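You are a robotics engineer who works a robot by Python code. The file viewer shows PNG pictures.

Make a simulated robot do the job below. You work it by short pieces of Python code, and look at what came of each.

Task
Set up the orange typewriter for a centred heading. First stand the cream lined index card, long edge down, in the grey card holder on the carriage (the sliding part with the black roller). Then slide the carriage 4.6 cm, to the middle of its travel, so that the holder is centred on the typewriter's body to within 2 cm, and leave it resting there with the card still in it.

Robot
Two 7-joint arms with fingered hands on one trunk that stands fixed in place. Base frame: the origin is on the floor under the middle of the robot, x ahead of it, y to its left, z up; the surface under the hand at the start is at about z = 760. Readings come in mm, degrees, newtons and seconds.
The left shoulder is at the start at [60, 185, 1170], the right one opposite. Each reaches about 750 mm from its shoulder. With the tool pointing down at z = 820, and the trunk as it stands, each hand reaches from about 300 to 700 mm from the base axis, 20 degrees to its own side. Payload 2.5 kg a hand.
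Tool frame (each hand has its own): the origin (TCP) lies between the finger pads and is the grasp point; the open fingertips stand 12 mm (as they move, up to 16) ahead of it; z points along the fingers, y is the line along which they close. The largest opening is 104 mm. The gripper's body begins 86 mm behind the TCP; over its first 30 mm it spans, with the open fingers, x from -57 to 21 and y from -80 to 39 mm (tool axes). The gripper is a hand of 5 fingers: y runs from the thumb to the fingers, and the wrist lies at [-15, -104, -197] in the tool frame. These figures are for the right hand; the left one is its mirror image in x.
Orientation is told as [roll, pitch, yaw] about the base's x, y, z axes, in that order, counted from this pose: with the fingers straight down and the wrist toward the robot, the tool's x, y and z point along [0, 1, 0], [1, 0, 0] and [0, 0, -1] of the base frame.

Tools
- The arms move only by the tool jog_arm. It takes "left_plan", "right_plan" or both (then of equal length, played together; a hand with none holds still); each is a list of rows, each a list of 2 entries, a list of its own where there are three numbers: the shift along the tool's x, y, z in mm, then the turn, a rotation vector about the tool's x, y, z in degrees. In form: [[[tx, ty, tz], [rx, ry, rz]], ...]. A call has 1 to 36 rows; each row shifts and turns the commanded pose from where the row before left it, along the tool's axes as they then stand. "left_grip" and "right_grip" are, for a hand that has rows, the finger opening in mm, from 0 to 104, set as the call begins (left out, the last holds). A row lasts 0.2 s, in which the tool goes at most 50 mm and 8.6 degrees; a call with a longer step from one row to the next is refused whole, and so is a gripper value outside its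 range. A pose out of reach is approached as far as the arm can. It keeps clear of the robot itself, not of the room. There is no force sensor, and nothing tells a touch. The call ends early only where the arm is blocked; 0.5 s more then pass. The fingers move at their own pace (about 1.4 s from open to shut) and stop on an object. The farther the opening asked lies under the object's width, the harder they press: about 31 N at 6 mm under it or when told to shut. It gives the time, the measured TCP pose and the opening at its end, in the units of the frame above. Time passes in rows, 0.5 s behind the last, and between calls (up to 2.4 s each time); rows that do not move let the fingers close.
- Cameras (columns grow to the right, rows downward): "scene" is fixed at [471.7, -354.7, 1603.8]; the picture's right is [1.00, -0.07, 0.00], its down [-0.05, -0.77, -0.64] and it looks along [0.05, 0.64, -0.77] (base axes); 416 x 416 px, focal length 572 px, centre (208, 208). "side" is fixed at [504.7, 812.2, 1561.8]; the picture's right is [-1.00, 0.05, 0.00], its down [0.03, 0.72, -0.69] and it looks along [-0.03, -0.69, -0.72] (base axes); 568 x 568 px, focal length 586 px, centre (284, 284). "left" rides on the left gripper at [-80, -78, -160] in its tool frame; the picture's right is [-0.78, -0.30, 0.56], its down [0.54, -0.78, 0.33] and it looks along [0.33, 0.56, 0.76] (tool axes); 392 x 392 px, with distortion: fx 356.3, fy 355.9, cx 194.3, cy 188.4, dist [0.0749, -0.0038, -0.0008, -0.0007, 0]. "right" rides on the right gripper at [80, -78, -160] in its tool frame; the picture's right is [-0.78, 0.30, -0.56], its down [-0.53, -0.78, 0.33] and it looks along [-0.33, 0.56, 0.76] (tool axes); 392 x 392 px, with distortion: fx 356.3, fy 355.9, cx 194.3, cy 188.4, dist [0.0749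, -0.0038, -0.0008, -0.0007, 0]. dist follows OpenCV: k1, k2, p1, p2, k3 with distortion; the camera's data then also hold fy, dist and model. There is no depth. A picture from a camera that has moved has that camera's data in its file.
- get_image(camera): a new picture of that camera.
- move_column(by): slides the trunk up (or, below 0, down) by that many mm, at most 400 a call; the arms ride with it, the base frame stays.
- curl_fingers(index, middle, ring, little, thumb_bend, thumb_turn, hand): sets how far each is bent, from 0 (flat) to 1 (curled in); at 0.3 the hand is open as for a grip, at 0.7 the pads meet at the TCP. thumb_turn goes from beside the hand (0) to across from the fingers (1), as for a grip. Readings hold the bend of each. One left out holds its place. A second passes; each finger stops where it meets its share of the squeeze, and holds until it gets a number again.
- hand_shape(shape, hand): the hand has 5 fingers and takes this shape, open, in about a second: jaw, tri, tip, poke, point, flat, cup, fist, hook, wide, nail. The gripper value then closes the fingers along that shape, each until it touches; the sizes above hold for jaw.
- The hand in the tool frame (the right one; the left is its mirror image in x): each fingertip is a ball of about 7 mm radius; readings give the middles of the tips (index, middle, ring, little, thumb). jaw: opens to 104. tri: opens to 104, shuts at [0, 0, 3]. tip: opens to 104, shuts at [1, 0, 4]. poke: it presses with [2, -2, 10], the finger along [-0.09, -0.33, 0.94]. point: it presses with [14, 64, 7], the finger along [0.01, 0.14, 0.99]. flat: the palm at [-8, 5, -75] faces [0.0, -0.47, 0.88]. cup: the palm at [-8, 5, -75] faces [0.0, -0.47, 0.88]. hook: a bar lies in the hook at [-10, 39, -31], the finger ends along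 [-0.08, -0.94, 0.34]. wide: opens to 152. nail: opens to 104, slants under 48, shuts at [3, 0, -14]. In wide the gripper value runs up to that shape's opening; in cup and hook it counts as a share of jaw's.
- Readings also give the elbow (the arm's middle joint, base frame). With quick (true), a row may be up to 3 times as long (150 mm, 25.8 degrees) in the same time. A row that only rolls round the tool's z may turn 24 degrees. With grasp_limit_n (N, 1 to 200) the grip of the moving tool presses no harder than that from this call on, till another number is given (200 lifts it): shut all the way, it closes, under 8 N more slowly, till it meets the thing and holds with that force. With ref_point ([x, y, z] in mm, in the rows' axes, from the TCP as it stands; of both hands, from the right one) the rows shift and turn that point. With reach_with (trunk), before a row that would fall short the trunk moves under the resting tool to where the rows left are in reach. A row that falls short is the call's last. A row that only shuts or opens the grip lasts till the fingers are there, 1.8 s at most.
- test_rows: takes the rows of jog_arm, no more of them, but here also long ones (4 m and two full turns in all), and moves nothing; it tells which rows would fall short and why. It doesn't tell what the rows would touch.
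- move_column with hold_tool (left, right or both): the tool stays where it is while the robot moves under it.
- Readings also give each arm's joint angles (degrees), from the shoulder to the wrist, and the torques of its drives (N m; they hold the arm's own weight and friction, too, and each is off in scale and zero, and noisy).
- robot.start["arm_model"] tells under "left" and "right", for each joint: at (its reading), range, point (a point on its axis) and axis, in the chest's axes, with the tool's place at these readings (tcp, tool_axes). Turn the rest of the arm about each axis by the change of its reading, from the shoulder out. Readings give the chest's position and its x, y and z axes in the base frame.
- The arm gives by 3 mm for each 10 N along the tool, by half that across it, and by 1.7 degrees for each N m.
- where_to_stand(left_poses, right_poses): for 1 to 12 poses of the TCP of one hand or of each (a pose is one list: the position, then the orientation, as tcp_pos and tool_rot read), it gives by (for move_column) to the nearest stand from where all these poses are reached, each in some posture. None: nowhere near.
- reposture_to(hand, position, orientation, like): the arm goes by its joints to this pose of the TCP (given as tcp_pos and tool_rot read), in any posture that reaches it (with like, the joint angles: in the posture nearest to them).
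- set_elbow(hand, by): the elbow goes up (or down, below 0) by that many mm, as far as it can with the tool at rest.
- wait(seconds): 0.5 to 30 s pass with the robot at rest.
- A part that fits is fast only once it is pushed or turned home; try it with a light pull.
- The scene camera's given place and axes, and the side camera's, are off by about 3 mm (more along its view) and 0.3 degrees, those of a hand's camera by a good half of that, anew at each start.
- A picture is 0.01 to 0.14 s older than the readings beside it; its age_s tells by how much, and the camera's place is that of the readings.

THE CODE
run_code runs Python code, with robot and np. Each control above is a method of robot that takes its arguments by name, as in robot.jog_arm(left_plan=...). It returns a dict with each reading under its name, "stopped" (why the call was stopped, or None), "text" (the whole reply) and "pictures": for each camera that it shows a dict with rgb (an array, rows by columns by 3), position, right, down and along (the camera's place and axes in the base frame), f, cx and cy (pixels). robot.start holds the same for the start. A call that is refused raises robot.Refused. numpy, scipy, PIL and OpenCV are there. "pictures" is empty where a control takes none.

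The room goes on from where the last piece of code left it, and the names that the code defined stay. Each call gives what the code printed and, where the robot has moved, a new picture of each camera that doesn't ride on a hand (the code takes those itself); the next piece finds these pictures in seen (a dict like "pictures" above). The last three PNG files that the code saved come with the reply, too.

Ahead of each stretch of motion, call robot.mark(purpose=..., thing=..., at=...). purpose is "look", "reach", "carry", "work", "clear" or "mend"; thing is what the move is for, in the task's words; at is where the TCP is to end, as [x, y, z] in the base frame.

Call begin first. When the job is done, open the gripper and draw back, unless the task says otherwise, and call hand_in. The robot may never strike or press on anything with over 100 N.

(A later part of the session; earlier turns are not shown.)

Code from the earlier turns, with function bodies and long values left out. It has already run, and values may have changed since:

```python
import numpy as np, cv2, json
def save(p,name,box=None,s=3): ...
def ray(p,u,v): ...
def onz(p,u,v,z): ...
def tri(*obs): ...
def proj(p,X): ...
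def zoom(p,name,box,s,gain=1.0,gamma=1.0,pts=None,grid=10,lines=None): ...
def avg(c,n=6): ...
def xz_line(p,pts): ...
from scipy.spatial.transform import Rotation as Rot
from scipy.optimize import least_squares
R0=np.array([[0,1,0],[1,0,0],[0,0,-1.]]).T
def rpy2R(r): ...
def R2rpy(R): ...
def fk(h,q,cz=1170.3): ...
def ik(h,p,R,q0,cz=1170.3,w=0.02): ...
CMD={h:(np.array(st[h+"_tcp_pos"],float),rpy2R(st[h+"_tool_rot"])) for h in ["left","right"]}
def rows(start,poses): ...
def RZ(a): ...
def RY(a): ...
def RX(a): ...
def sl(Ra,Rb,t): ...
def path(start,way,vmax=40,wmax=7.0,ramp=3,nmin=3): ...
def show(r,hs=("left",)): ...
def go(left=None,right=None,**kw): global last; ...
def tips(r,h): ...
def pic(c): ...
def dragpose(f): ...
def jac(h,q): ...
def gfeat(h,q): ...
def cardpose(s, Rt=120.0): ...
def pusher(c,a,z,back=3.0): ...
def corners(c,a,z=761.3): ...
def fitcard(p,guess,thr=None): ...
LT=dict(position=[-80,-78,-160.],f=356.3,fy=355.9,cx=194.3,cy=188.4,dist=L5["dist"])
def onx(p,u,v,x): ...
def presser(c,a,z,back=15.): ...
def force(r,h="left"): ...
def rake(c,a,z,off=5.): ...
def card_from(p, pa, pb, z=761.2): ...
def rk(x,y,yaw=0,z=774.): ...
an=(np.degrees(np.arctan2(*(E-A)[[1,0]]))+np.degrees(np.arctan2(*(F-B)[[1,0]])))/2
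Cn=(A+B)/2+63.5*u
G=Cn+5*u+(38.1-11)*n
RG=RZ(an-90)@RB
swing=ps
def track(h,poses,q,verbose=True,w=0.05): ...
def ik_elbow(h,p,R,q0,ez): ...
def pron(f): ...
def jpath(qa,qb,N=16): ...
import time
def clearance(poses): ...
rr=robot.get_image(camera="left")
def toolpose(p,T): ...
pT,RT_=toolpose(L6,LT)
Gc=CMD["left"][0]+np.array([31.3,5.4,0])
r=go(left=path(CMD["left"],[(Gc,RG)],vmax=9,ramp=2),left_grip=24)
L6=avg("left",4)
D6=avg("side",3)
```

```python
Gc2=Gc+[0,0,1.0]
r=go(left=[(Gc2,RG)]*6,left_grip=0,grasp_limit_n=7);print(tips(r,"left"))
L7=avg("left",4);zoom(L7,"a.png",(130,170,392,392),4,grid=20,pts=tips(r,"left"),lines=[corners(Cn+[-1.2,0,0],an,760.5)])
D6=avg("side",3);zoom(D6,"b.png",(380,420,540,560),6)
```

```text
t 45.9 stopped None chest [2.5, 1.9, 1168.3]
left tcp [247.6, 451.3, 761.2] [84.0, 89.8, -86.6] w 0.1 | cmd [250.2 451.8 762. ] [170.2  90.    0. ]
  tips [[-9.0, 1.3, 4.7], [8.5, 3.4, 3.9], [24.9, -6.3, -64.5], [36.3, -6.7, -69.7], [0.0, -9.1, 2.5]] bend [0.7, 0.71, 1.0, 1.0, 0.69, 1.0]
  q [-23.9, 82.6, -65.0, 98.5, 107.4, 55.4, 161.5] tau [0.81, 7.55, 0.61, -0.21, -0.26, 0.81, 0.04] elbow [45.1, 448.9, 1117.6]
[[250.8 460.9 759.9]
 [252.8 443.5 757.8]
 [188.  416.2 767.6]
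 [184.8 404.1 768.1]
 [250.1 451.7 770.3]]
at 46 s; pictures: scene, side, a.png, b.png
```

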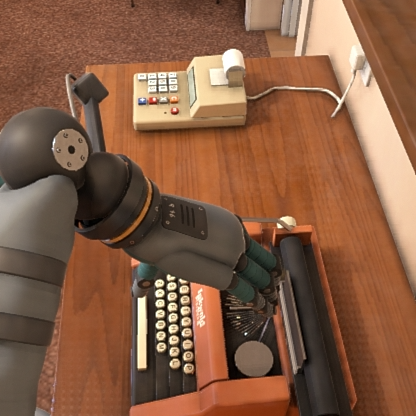

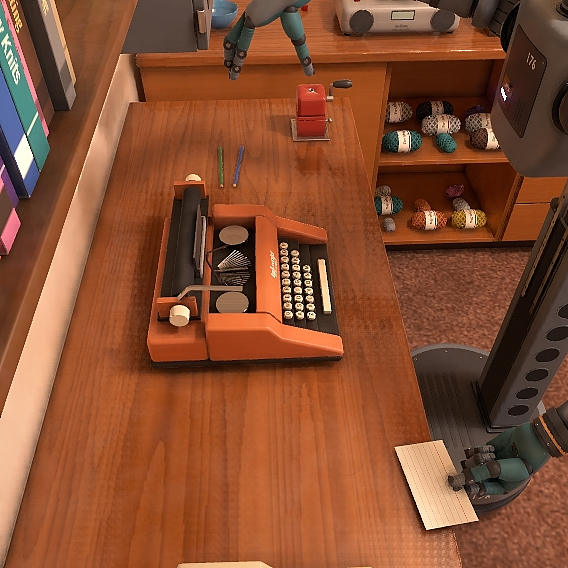

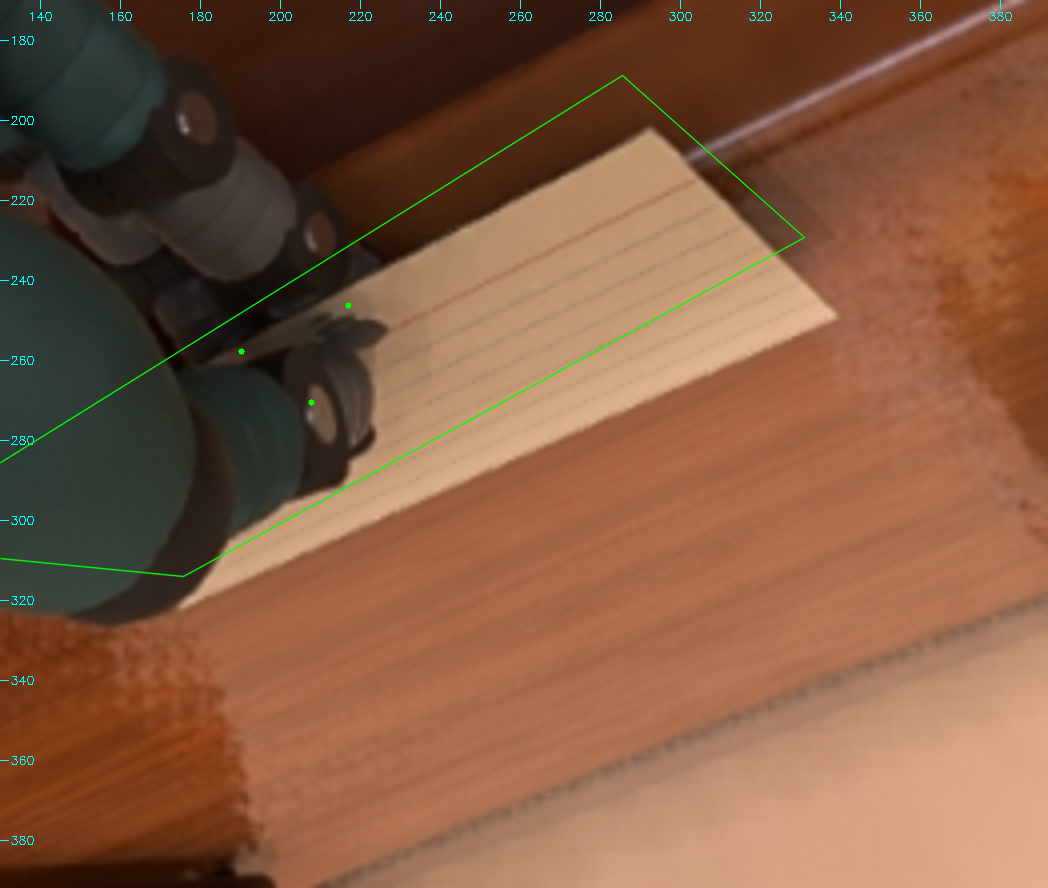

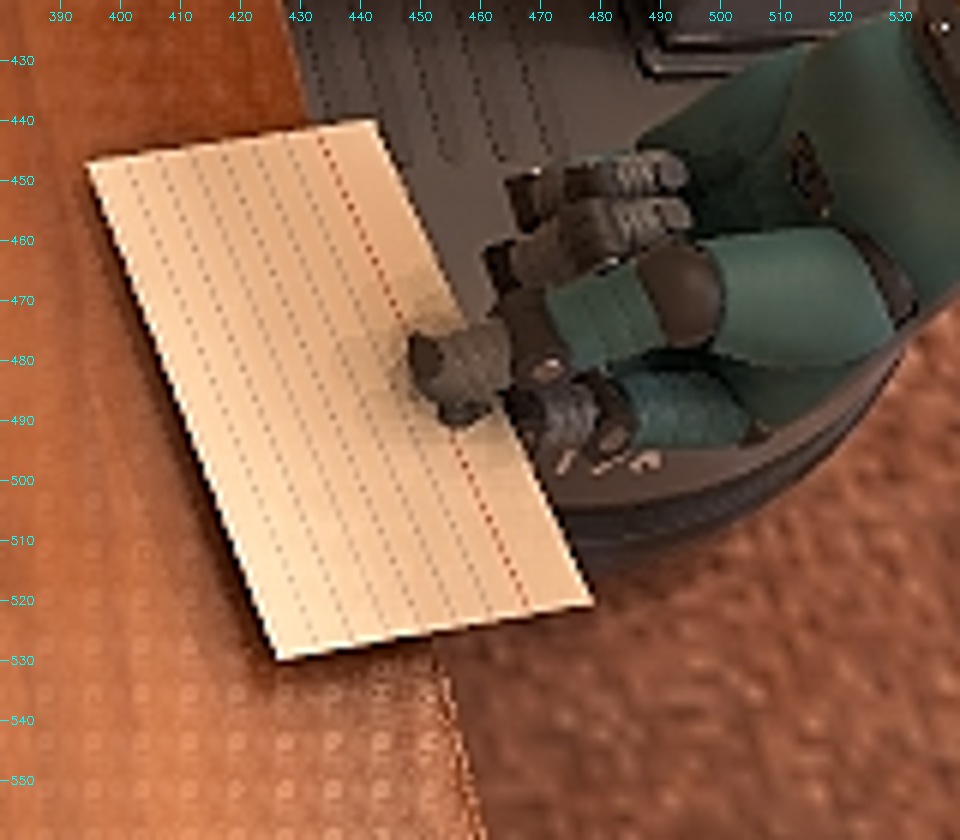

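```python
# card model in its own frame: x along the long edge (= tool x), z from top edge to bottom edge (= tool z), origin in the middle
CM={"T-":np.array([-63.5,0,-38.1]),"T+":np.array([63.5,0,-38.1]),"B-":np.array([-63.5,0,38.1]),"B+":np.array([63.5,0,38.1])}
def fit_pose(obs,lines=(),x0=None):
    def f(x):
        R=Rot.from_rotvec(x[3:]/100).as_matrix();res=[]
        for cam,name,px,w in obs: res+=list(w*(proj(cam,x[:3]+R@CM[name])[0]-px))
        for cam,(n1,n2),px,w in lines:
            q=proj(cam,[x[:3]+R@(CM[n1]*(1-t)+CM[n2]*t) for t in np.linspace(0,1,41)])
            i=min(int(np.argmin(np.linalg.norm(q-px,axis=1))),39);d=q[i+1]-q[i];d/=np.linalg.norm(d);e=np.array(px)-q[i];res.append(w*(d[0]*e[1]-d[1]*e[0]))
        return np.array(res)
    s=least_squares(f,np.array([5,-3,28,0,0,0.]) if x0 is None else x0)
    return s.x,np.degrees(s.x[3:]/100),s.fun
def in_tool(cam,pT,RT_):
    c=dict(cam);c["position"]=RT_.T@(np.array(cam["position"])-pT)
    for k in ("right","down","along"): c[k]=RT_.T@np.array(cam[k])
    return c
z4=lambda x,y:np.array([130+x/4,170+y/4])
obsL=[(LT,"T-",z4(652,127),1),(LT,"B-",z4(837,316),1)];lnL=[(LT,("T-","T+"),z4(200,364),1),(LT,("B-","B+"),z4(180,608),1),(LT,("T-","T+"),z4(380,269),1)]
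print(fit_pose(obsL,lnL))
pT,RT_=toolpose(L7,LT);Dt=in_tool(D6,pT,RT_);z6=lambda x,y:np.array([380+x/6,420+y/6])-[2.6,1.7]
obsD=[(Dt,"T-",z6(595,604),1),(Dt,"B-",z6(277,661),1),(Dt,"T+",z6(375,119),1),(Dt,"B+",z6(86,162),1)]
x_in,ang,res=fit_pose(obsL+obsD,lnL);print(x_in,ang,res)
# right hand waiting pose
RP=RX(40)@RY(-15)@R0;tipR=np.array([6,7,4.])
def rpose(y,x=645.,z=866.): return (np.array([x,y,z])-RP@tipR,RP)
rway=[(np.array([545,-150,1040.]),sl(R0,RP,0.45)),(rpose(-195)[0]+[-15,0,45],sl(R0,RP,0.92)),rpose(-180)]
rp=path(CMD["right"],rway,vmax=30,wmax=5,ramp=3);print(len(rp))
print(robot.test_rows(right_plan=rows(CMD["right"],rp+[rpose(-148),rpose(-100),rpose(-150),(np.array([560,-220,1000.]),RP)]))["text"])
```

```text
(array([10.5,  7.5, 60.2, 15.5, -0.4,  6.7]), array([ 8.9, -0.2,  3.9]), array([-0., -0.,  0.,  0., -0., -0.,  0.]))
[ 6.7 -4.4 29.3  7.7  1.5  5.8] [4.4 0.9 3.3] [-0.   0.2  0.  -0.2 -0.5 -0.1  0.1 -0.3 -0.1  0.4  0.5  0.2 -0.1  0.2
  0. ]
15
every row is in reach
right fingertips at the last pose, as now bent (base frame): [[617.0, -224.0, 1014.0], [618.0, -237.0, 1002.0], [617.0, -252.0, 994.0], [610.0, -275.0, 998.0], [504.0, -210.0, 987.0]]
at 46 s; pictures: scene, side
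```

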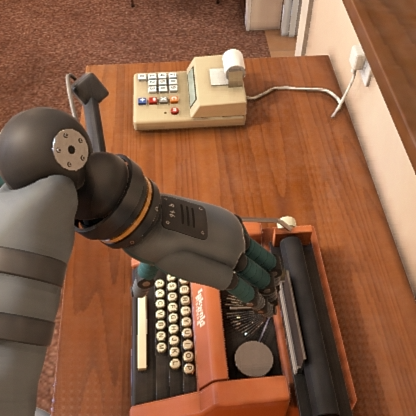

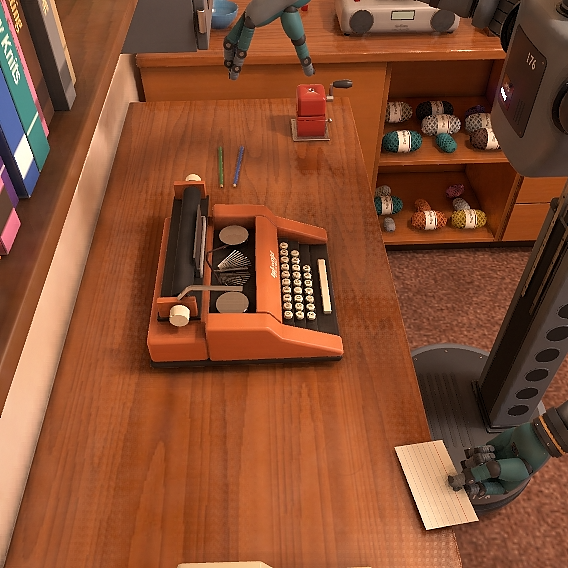

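```python
rng=np.random.default_rng(2);good=[];t0_=time.time();tried=0
while time.time()-t0_<75:
    x1=rng.uniform(330,420);x2=rng.uniform(470,560);f1=rng.uniform(0.05,0.2);f2=f1+rng.uniform(0.1,0.35);f3=min(1,f2+rng.uniform(0.25,0.5))
    w=[(Gc2+[2,0,28],RG),((x1,rng.uniform(425,465),808+f1*170),pron(f1)),((x2,rng.uniform(395,450),min(880,812+f2*170)),pron(f2)),((rng.uniform(560,610),rng.uniform(335,385),rng.uniform(900,930)),pron(f3)),((600,250,1008),sl(pron(f3),R0,rng.uniform(0.7,1))),((606,110,1008),R0),((608,38,985),R0)]
    c=path(CMD["left"],w,vmax=45,wmax=8.4,ramp=2)
    if len(c)>35: continue
    cl=clearance(c[4:])
    if cl<24: continue
    tried+=1
    tx=robot.test_rows(left_plan=rows(CMD["left"],c+[((618,38,912),R0)]))["text"].split("\n")[0]
    ok=tx.startswith("every")
    print(len(c),round(cl),np.round([f1,f2,f3],2).tolist(),[np.round(a[0]).tolist() for a in w[1:4]],"OK" if ok else tx[28:90])
    if ok: good.append((w,c,cl))
    if tried>=40: break
print(tried,len(good))
```

```text
30 28 [0.17, 0.3, 0.7] [[354.0, 454.0, 837.0], [497.0, 405.0, 862.0], [563.0, 349.0, 920.0]] OK
29 24 [0.15, 0.36, 0.76] [[344.0, 464.0, 834.0], [509.0, 433.0, 873.0], [580.0, 344.0, 910.0]] OK
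31 28 [0.1, 0.43, 0.8] [[410.0, 453.0, 825.0], [540.0, 401.0, 880.0], [565.0, 345.0, 927.0]] OK
30 28 [0.11, 0.34, 0.74] [[406.0, 459.0, 827.0], [528.0, 419.0, 870.0], [605.0, 366.0, 925.0]] OK
29 27 [0.13, 0.28, 0.56] [[392.0, 427.0, 830.0], [501.0, 434.0, 860.0], [583.0, 380.0, 925.0]] OK
30 28 [0.12, 0.38, 0.75] [[339.0, 462.0, 829.0], [511.0, 436.0, 876.0], [589.0, 366.0, 915.0]] OK
31 28 [0.13, 0.24, 0.57] [[350.0, 462.0, 831.0], [532.0, 438.0, 853.0], [561.0, 350.0, 900.0]] OK
28 27 [0.2, 0.41, 0.74] [[340.0, 427.0, 842.0], [475.0, 416.0, 880.0], [578.0, 361.0, 900.0]] row 21, 22, 23, 24, 25, 26, 27, 28, 29 (row 21: joint 2, 7 at 
30 28 [0.1, 0.35, 0.67] [[349.0, 461.0, 824.0], [510.0, 448.0, 871.0], [563.0, 345.0, 917.0]] OK
31 28 [0.12, 0.39, 0.86] [[336.0, 460.0, 828.0], [487.0, 439.0, 878.0], [563.0, 384.0, 918.0]] OK
29 28 [0.11, 0.32, 0.77] [[353.0, 458.0, 826.0], [526.0, 425.0, 866.0], [600.0, 355.0, 929.0]] OK
30 28 [0.09, 0.31, 0.76] [[390.0, 430.0, 823.0], [488.0, 448.0, 864.0], [607.0, 347.0, 919.0]] OK
30 28 [0.16, 0.5, 0.82] [[416.0, 435.0, 835.0], [534.0, 418.0, 880.0], [575.0, 368.0, 929.0]] OK
31 26 [0.12, 0.45, 0.89] [[377.0, 460.0, 829.0], [531.0, 401.0, 880.0], [570.0, 338.0, 925.0]] OK
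30 28 [0.16, 0.49, 0.8] [[331.0, 454.0, 835.0], [541.0, 408.0, 880.0], [564.0, 372.0, 901.0]] OK
30 28 [0.18, 0.34, 0.71] [[356.0, 439.0, 839.0], [514.0, 405.0, 871.0], [584.0, 344.0, 924.0]] OK
30 28 [0.1, 0.37, 0.8] [[355.0, 436.0, 825.0], [558.0, 396.0, 875.0], [605.0, 383.0, 905.0]] OK
31 28 [0.07, 0.18, 0.59] [[362.0, 445.0, 820.0], [478.0, 408.0, 843.0], [586.0, 356.0, 920.0]] OK
29 27 [0.11, 0.28, 0.71] [[371.0, 427.0, 827.0], [495.0, 411.0, 860.0], [576.0, 344.0, 922.0]] OK
29 28 [0.16, 0.35, 0.77] [[357.0, 434.0, 836.0], [475.0, 396.0, 872.0], [576.0, 374.0, 925.0]] OK
29 28 [0.13, 0.29, 0.65] [[406.0, 434.0, 830.0], [475.0, 444.0, 862.0], [575.0, 382.0, 903.0]] OK
28 26 [0.1, 0.32, 0.59] [[370.0, 437.0, 825.0], [534.0, 435.0, 867.0], [565.0, 358.0, 907.0]] OK
30 28 [0.15, 0.35, 0.7] [[341.0, 454.0, 834.0], [543.0, 428.0, 871.0], [606.0, 381.0, 914.0]] OK
30 28 [0.12, 0.4, 0.79] [[379.0, 450.0, 828.0], [498.0, 422.0, 880.0], [608.0, 374.0, 904.0]] OK
31 28 [0.1, 0.29, 0.6] [[413.0, 427.0, 825.0], [543.0, 421.0, 862.0], [603.0, 373.0, 920.0]] OK
30 25 [0.17, 0.36, 0.83] [[389.0, 438.0, 837.0], [490.0, 400.0, 874.0], [596.0, 340.0, 926.0]] OK
29 27 [0.13, 0.4, 0.68] [[400.0, 449.0, 830.0], [475.0, 403.0, 880.0], [575.0, 353.0, 919.0]] OK
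30 28 [0.16, 0.37, 0.69] [[347.0, 453.0, 835.0], [540.0, 421.0, 875.0], [576.0, 379.0, 906.0]] OK
32 28 [0.15, 0.44, 0.91] [[386.0, 462.0, 834.0], [528.0, 409.0, 880.0], [568.0, 380.0, 906.0]] OK
30 27 [0.08, 0.32, 0.62] [[412.0, 447.0, 821.0], [491.0, 447.0, 867.0], [603.0, 347.0, 927.0]] OK
30 28 [0.2, 0.38, 0.81] [[377.0, 450.0, 842.0], [499.0, 433.0, 876.0], [565.0, 362.0, 930.0]] OK
28 27 [0.1, 0.39, 0.64] [[348.0, 427.0, 825.0], [475.0, 431.0, 878.0], [604.0, 357.0, 919.0]] OK
29 27 [0.08, 0.3, 0.58] [[355.0, 462.0, 822.0], [513.0, 431.0, 862.0], [565.0, 345.0, 925.0]] OK
30 28 [0.15, 0.39, 0.85] [[353.0, 432.0, 834.0], [472.0, 436.0, 879.0], [601.0, 376.0, 922.0]] OK
32 28 [0.05, 0.18, 0.53] [[334.0, 430.0, 817.0], [528.0, 420.0, 842.0], [603.0, 344.0, 924.0]] OK
30 28 [0.16, 0.44, 0.76] [[333.0, 457.0, 835.0], [508.0, 415.0, 880.0], [570.0, 361.0, 918.0]] OK
30 28 [0.19, 0.39, 0.77] [[411.0, 444.0, 840.0], [486.0, 413.0, 878.0], [604.0, 366.0, 928.0]] OK
30 28 [0.12, 0.36, 0.62] [[413.0, 456.0, 829.0], [516.0, 403.0, 874.0], [607.0, 337.0, 921.0]] OK
28 27 [0.17, 0.35, 0.67] [[379.0, 453.0, 837.0], [479.0, 448.0, 872.0], [565.0, 357.0, 920.0]] row 20, 21, 22, 23, 24, 25, 26, 27, 28, 29 (row 20: joint 2, 7
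31 27 [0.06, 0.2, 0.49] [[413.0, 443.0, 818.0], [524.0, 445.0, 846.0], [566.0, 343.0, 906.0]] OK
40 38
at 46 s; pictures: scene, side
```

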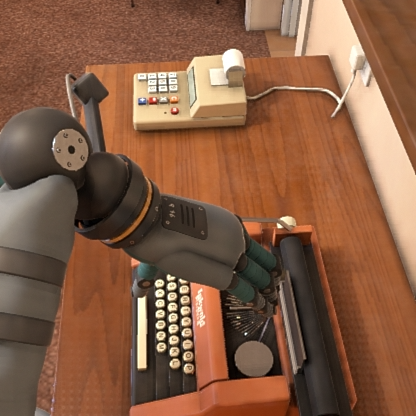

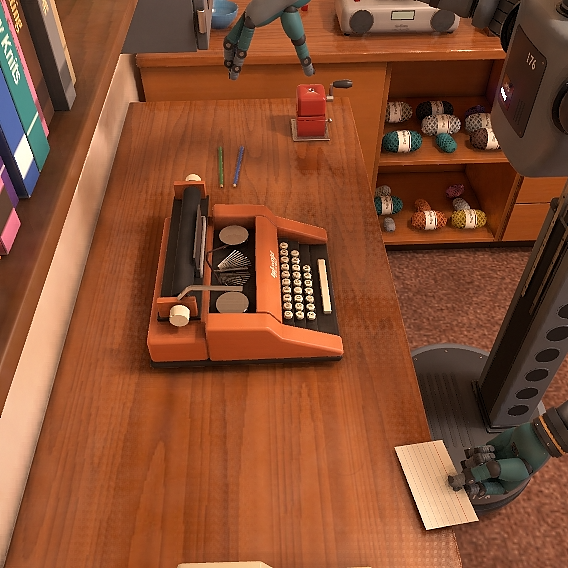

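```python
w1=[(Gc2+[2,0,28],RG),((365,447,828),pron(0.12)),((515,420,872),pron(0.35)),((585,362,922),pron(0.76))]
w2=[((600,250,1008),sl(pron(0.76),R0,0.85)),((606,110,1008),R0),((608,38,985),R0)]
c1=path(CMD["left"],w1,vmax=45,wmax=8.3,ramp=2);c2=path(c1[-1],w2,vmax=45,wmax=8.3,ramp=2)
tx=robot.test_rows(left_plan=rows(CMD["left"],c1+c2+[((618,38,912),R0)]))["text"];print(len(c1),len(c2),clearance(c1[4:]),clearance(c2),tx)
if tx.startswith("every"):
    robot.mark(purpose="carry",thing="cream lined index card",at=[618.,32.,915.])
    rp=path(CMD["right"],rway,vmax=21,wmax=4,ramp=3)
    if len(rp)>len(c1): rp=path(CMD["right"],rway,vmax=25,wmax=5,ramp=3)
    r=go(left=c1,right=rp,right_grip=4)
    L8=avg("left",3);zoom(L8,"a.png",(130,170,392,392),4,grid=20)
    R8=avg("right",3);zoom(R8,"b.png",(0,0,392,392),2.5,grid=50,pts=tips(r,"right"))
```

```text
20 12 40.44061169006386 27.707210810444394 every row is in reach
left fingertips at the last pose, as now bent (base frame): [[616.0, 29.0, 908.0], [618.0, 47.0, 908.0], [609.0, 63.0, 976.0], [608.0, 74.0, 981.0], [606.0, 38.0, 909.0]]
t 52.1 stopped None chest [5.3, 0.5, 1169.7]
left tcp [581.5, 361.9, 922.7] [-29.9, 7.0, 31.8] w 0.1 | cmd [585. 362. 922.] [-29.6   7.1  31.6]
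  tips [[-8.9, 2.5, 3.7], [8.7, 4.2, 2.9], [25.3, -4.3, -65.2], [37.2, -6.5, -70.7], [-1.2, -8.1, 2.5]] bend [0.69, 0.71, 1.0, 1.0, 0.69, 1.0]
  q [99.8, 60.6, -122.7, 69.0, 106.0, -28.9, 46.6] tau [10.33, -0.69, 4.31, -1.97, -0.02, 0.78, 0.01] elbow [207.4, 411.5, 1183.9]
right tcp [637.8, -187.4, 863.9] [40.8, -11.6, -9.6] w 5.0 | cmd [ 637.2 -185.9  863.7] [ 41.  -11.4  -9.8]
  tips [[6.1, 9.8, 4.3], [-11.2, 8.6, 3.8], [-27.5, 10.2, -0.1], [-43.7, 10.5, -11.6], [0.2, -9.6, 3.1]] bend [0.69, 0.68, 0.68, 0.69, 0.68, 1.0]
  q [47.0, 37.6, -49.1, 59.0, -90.0, 24.5, -171.9] tau [8.55, 2.0, 2.83, 2.72, 0.28, -0.87, -0.07] elbow [231.5, -336.2, 1029.3]
at 52 s; pictures: scene, side, a.png, b.png
```

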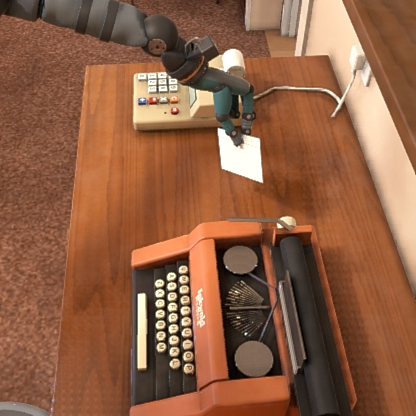

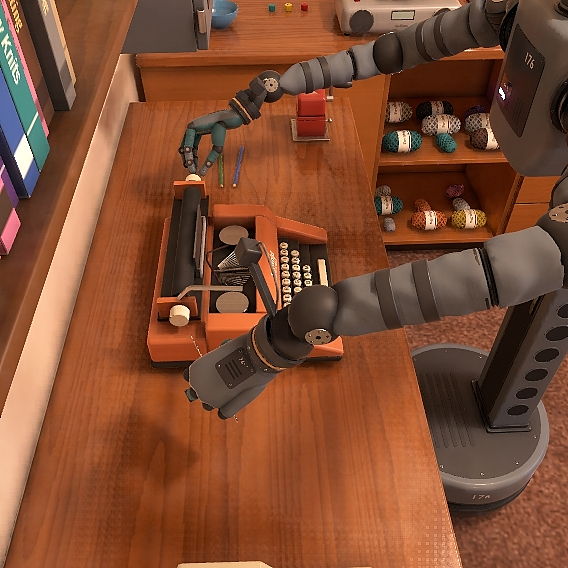

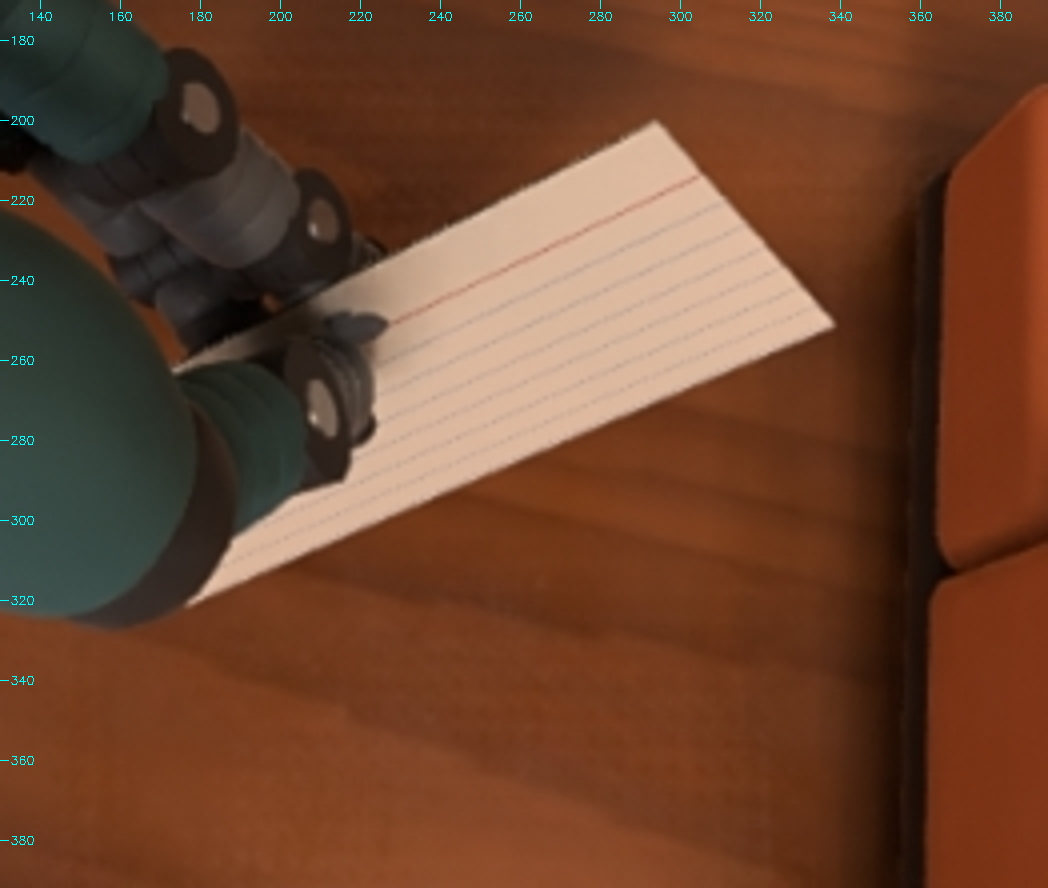

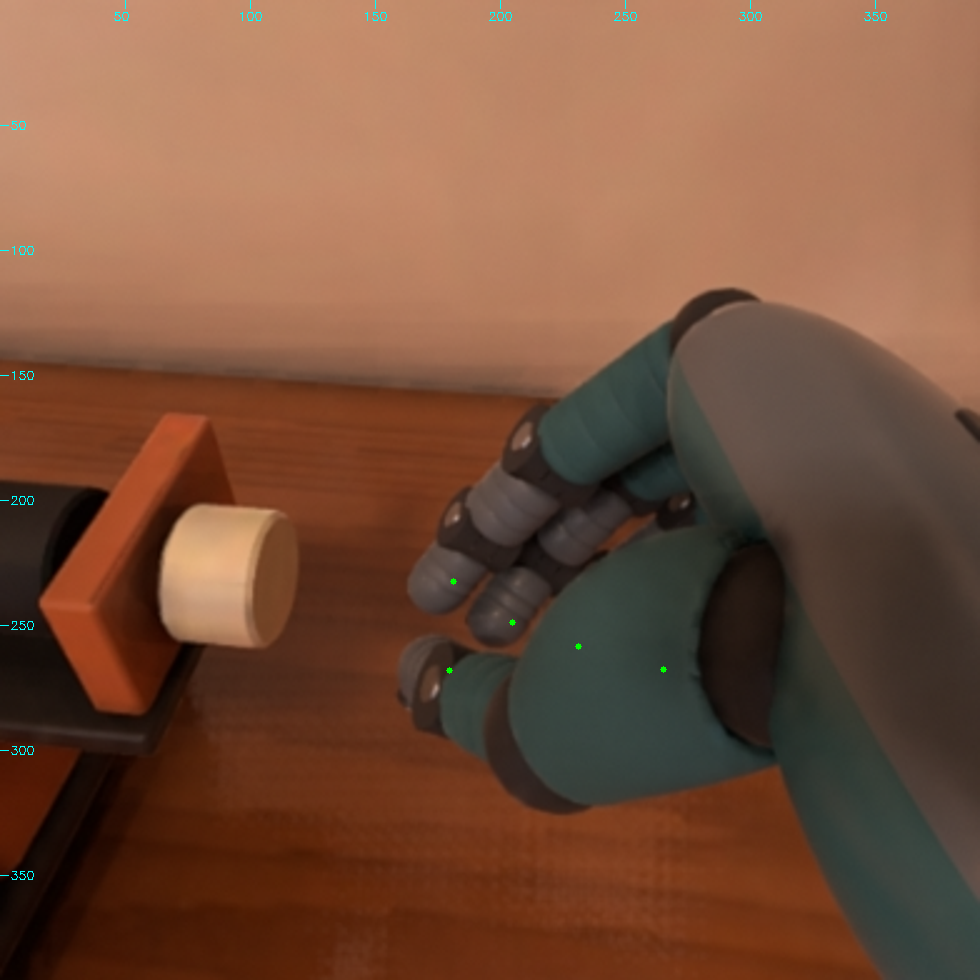

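```python
S8=avg("scene",4);D8=avg("side",4)
pT,RT_=toolpose(L8,LT);Rc_=Rot.from_rotvec(x_in[3:]/100).as_matrix()
Wc=np.array([pT+RT_@(x_in[:3]+Rc_@CM[k]) for k in ("T-","T+","B+","B-","T-")]);print(Wc)
zoom(S8,"a.png",(200,110,290,200),11,lines=[Wc])
zoom(D8,"b.png",(170,320,270,430),9,lines=[Wc])
zoom(S8,"c.png",(265,255,325,385),9,gamma=0.7)
```

```text
[[605.5 324.  958.3]
 [547.1 418.1 896.2]
 [554.4 379.6 830.9]
 [612.9 285.5 892.9]
 [605.5 324.  958.3]]
at 52 s; pictures: a.png, b.png, c.png
```

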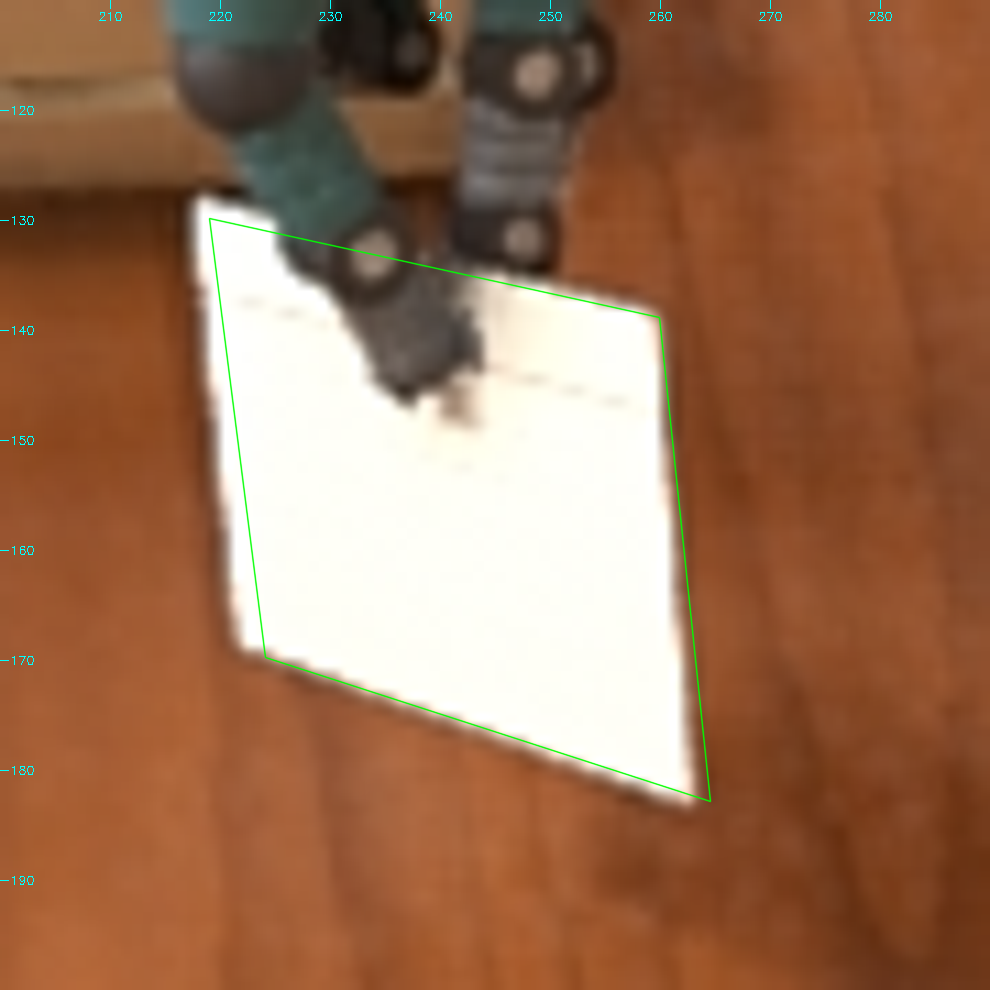

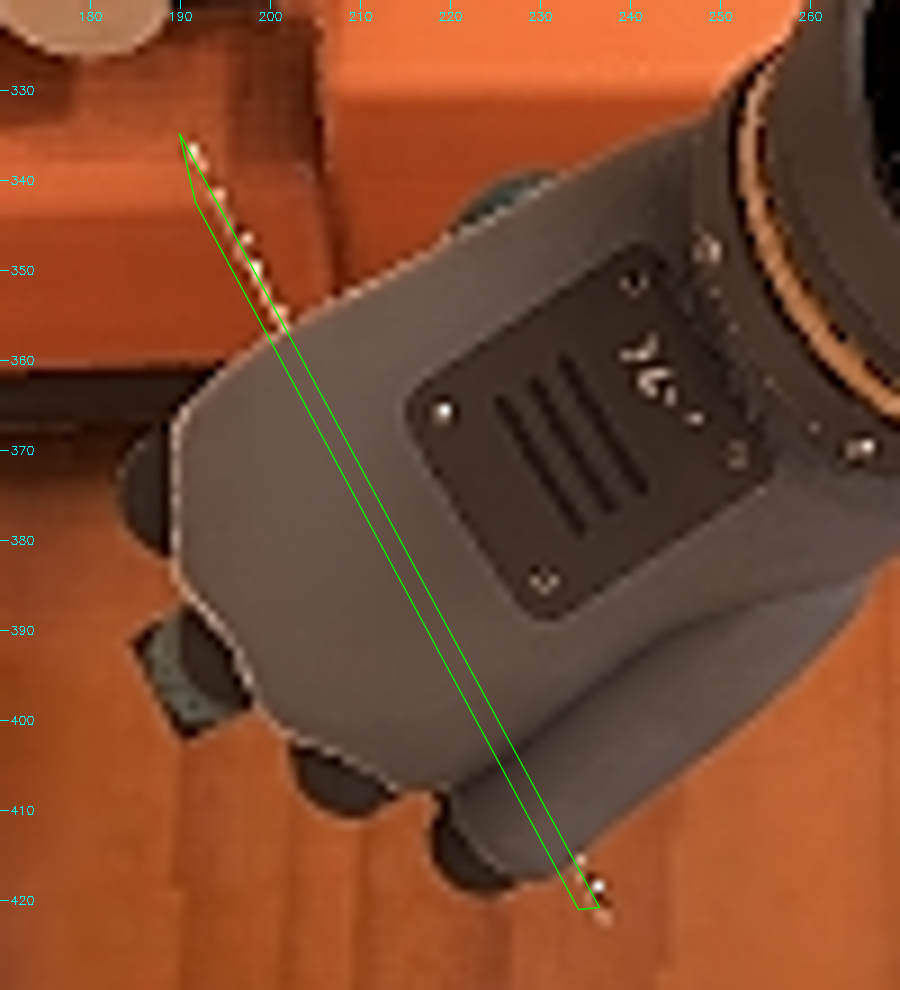

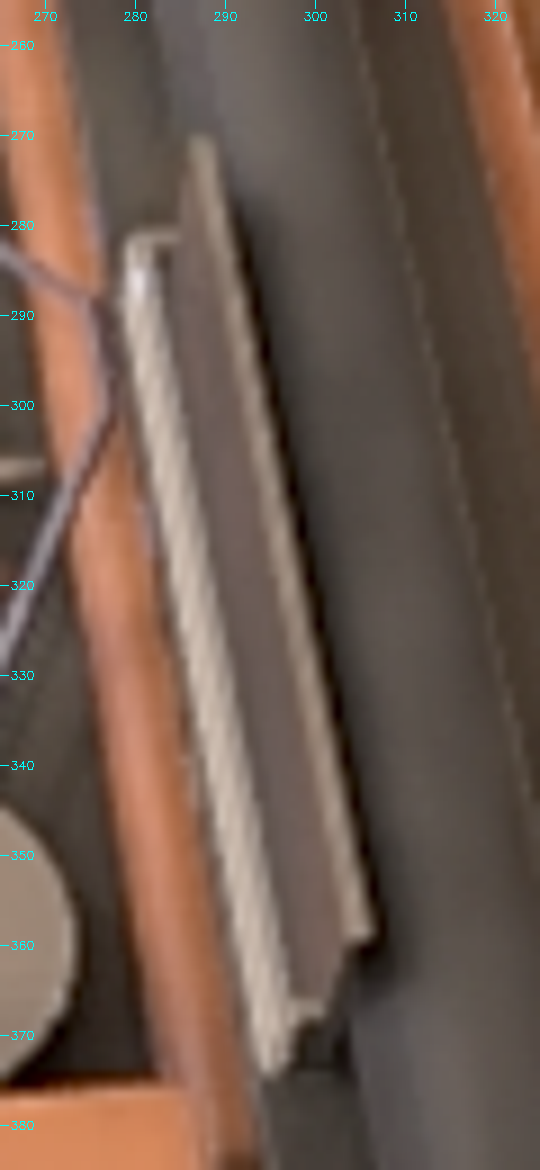

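```python
obsL=[(LT,"T-",z4(657,120),1),(LT,"B-",z4(837,325),1)];lnL=[(LT,("T-","T+"),z4(176,369),1),(LT,("B-","B+"),z4(187,606),1),(LT,("T-","T+"),z4(382,259),1)]
St=in_tool(S8,pT,RT_);z11=lambda x,y:np.array([200+x/11,110+y/11])+[1.0,0.3]
obsS=[(St,"T+",z11(198,195),1),(St,"T-",z11(659,314),1),(St,"B+",z11(242,650),1),(St,"B-",z11(693,804),1)]
x_in,ang,res=fit_pose(obsL+obsS,lnL);print(x_in,ang,res)
def tool_for(c,Rcard,x=None):
    x=x_in if x is None else x
    Rc_=Rot.from_rotvec(x[3:]/100).as_matrix();R=Rcard@Rc_.T
    return np.array(c,float)-R@x[:3],R
pA,RA=tool_for((612,38.2,905+38.1),RZ(0.35)@R0);print(pA,R2rpy(RA))
w2=[((600,250,1008),sl(CMD["left"][1],RA,0.85)),((607,110,1010),RA),(pA+[0,6,22],RA),(pA,RA)]
c2=path(CMD["left"],w2,vmax=42,wmax=8.0,ramp=2.5)
tx=robot.test_rows(left_plan=rows(CMD["left"],c2+[(pA+[6,0,-56],RA)]))["text"];print(len(c2),clearance(c2[:-3]),tx)
if tx.startswith("every"):
    r=go(left=c2)
    L9=avg("left",4);zoom(L9,"a.png",(130,170,392,392),4,grid=20,gamma=0.75)
    S9=avg("scene",4);zoom(S9,"b.png",(250,220,340,385),7,gamma=0.8)
    D9=avg("side",4);zoom(D9,"c.png",(160,170,240,290),9,gamma=0.8)
```

```text
[ 6.7 -4.6 28.3 10.   3.6  5.7] [5.7 2.1 3.3] [ 0.1  0.1 -0.1 -0.3  0.4  0.6 -0.2  0.2  0.3 -0.7 -0.2 -0.2 -0.5  0.5
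  0.4]
[614.1  32.8 972. ] [-2.2 -5.7  3.8]
13 27.787644459678177 every row is in reach
left fingertips at the last pose, as now bent (base frame): [[621.0, 23.0, 913.0], [621.0, 42.0, 913.0], [605.0, 59.0, 981.0], [602.0, 71.0, 985.0], [610.0, 31.0, 914.0]]
t 55.3 stopped None chest [6.1, -0.5, 1169.7]
left tcp [613.6, 30.5, 973.0] [-2.5, -5.6, 3.8] w 0.1 | cmd [614.1  32.8 972. ] [-2.2 -5.7  3.8]
  tips [[-8.5, 2.6, 4.1], [7.8, 4.0, 2.8], [25.3, -4.3, -65.2], [37.2, -6.5, -70.7], [-1.2, -8.1, 2.5]] bend [0.7, 0.71, 1.0, 1.0, 0.69, 1.0]
  q [106.4, 13.1, -119.5, 73.4, 69.7, -51.5, 79.1] tau [12.99, 1.04, 3.68, -2.89, -0.6, 0.26, 0.01] elbow [318.7, 227.3, 1232.3]
at 55 s; pictures: scene, side, a.png, b.png, c.png
```

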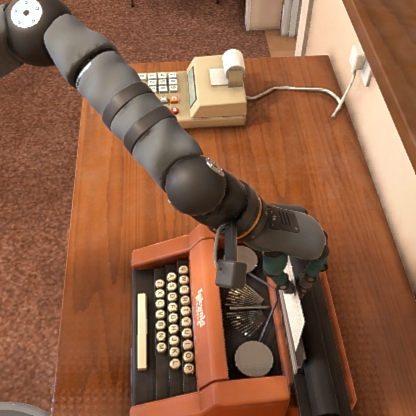

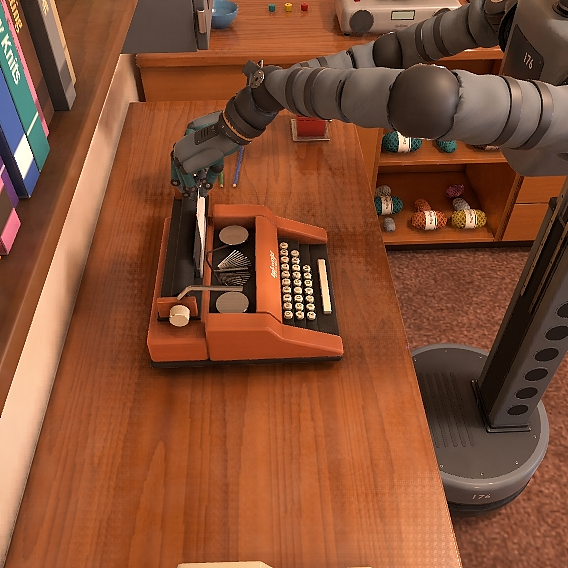

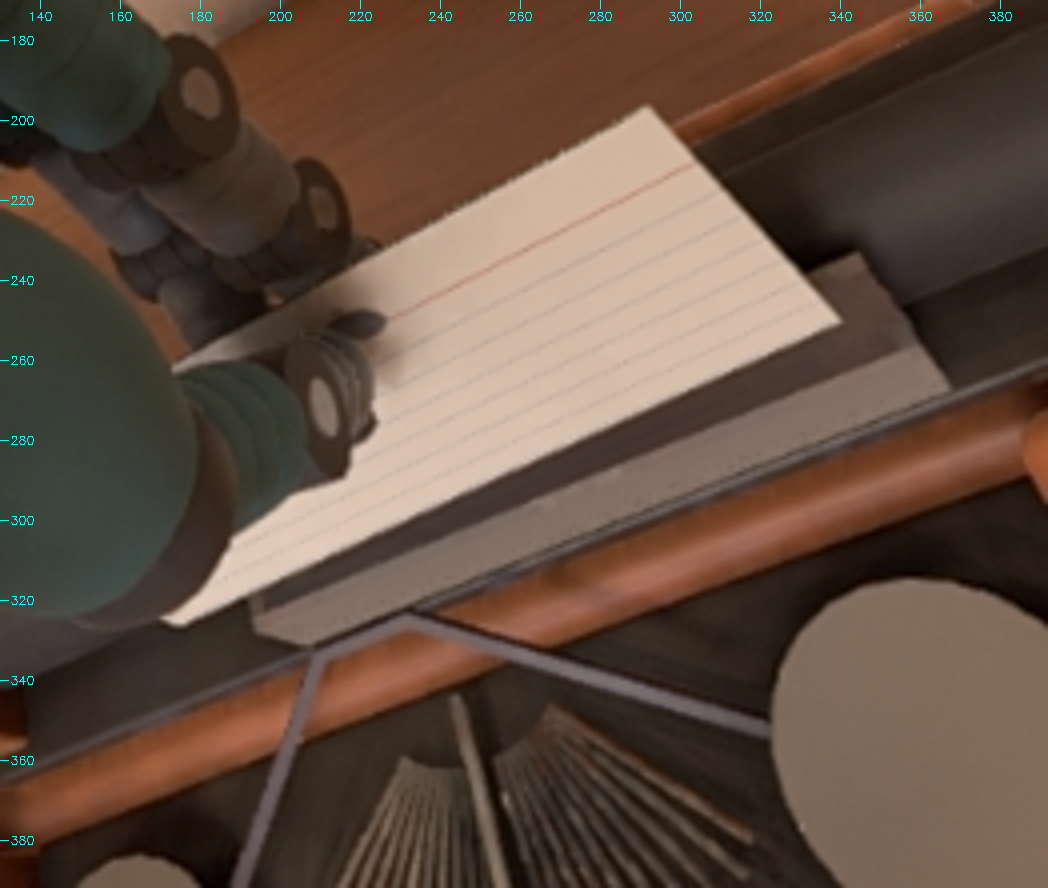

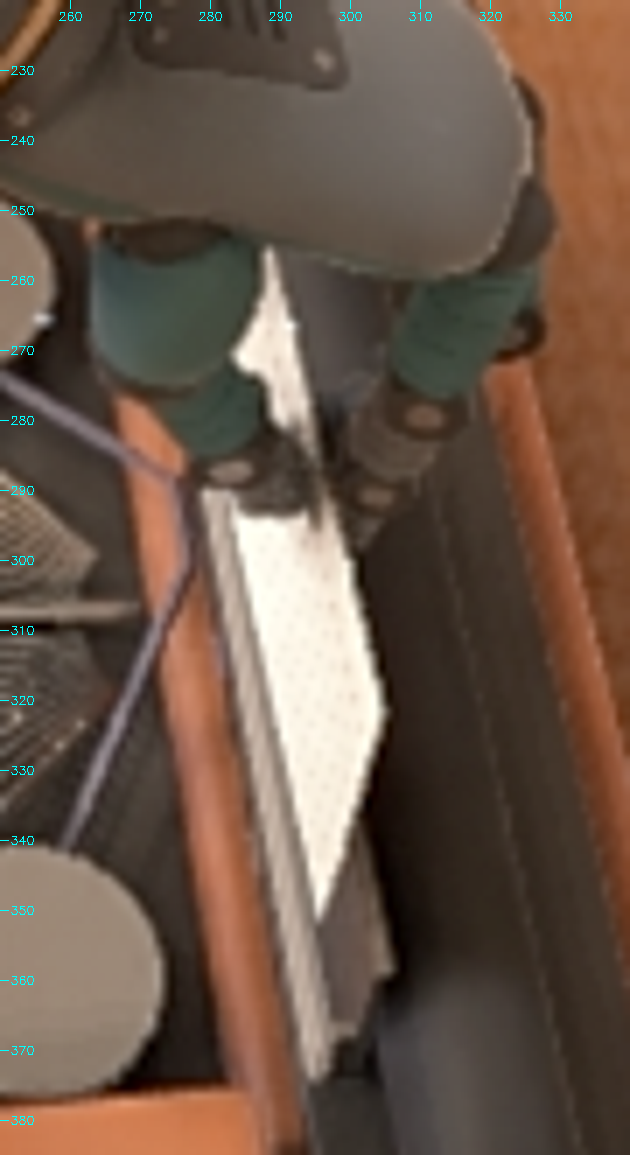

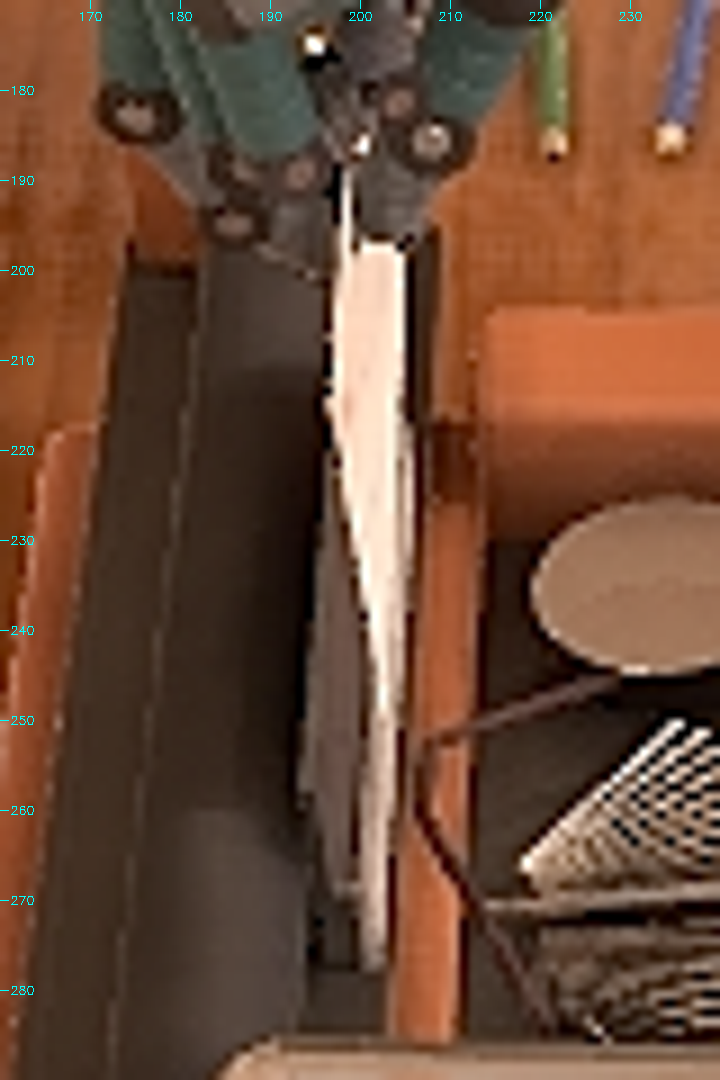

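```python
L9=avg("left",8)
zoom(L9,"a.png",(320,225,380,280),16,grid=5,gamma=0.6,gain=1.2)
zoom(L9,"b.png",(165,300,225,340),16,grid=5,gamma=0.6,gain=1.2)
zoom(L9,"c.png",(270,185,315,220),16,grid=5,gamma=0.8)
```

```text
at 55 s; pictures: a.png, b.png, c.png
```

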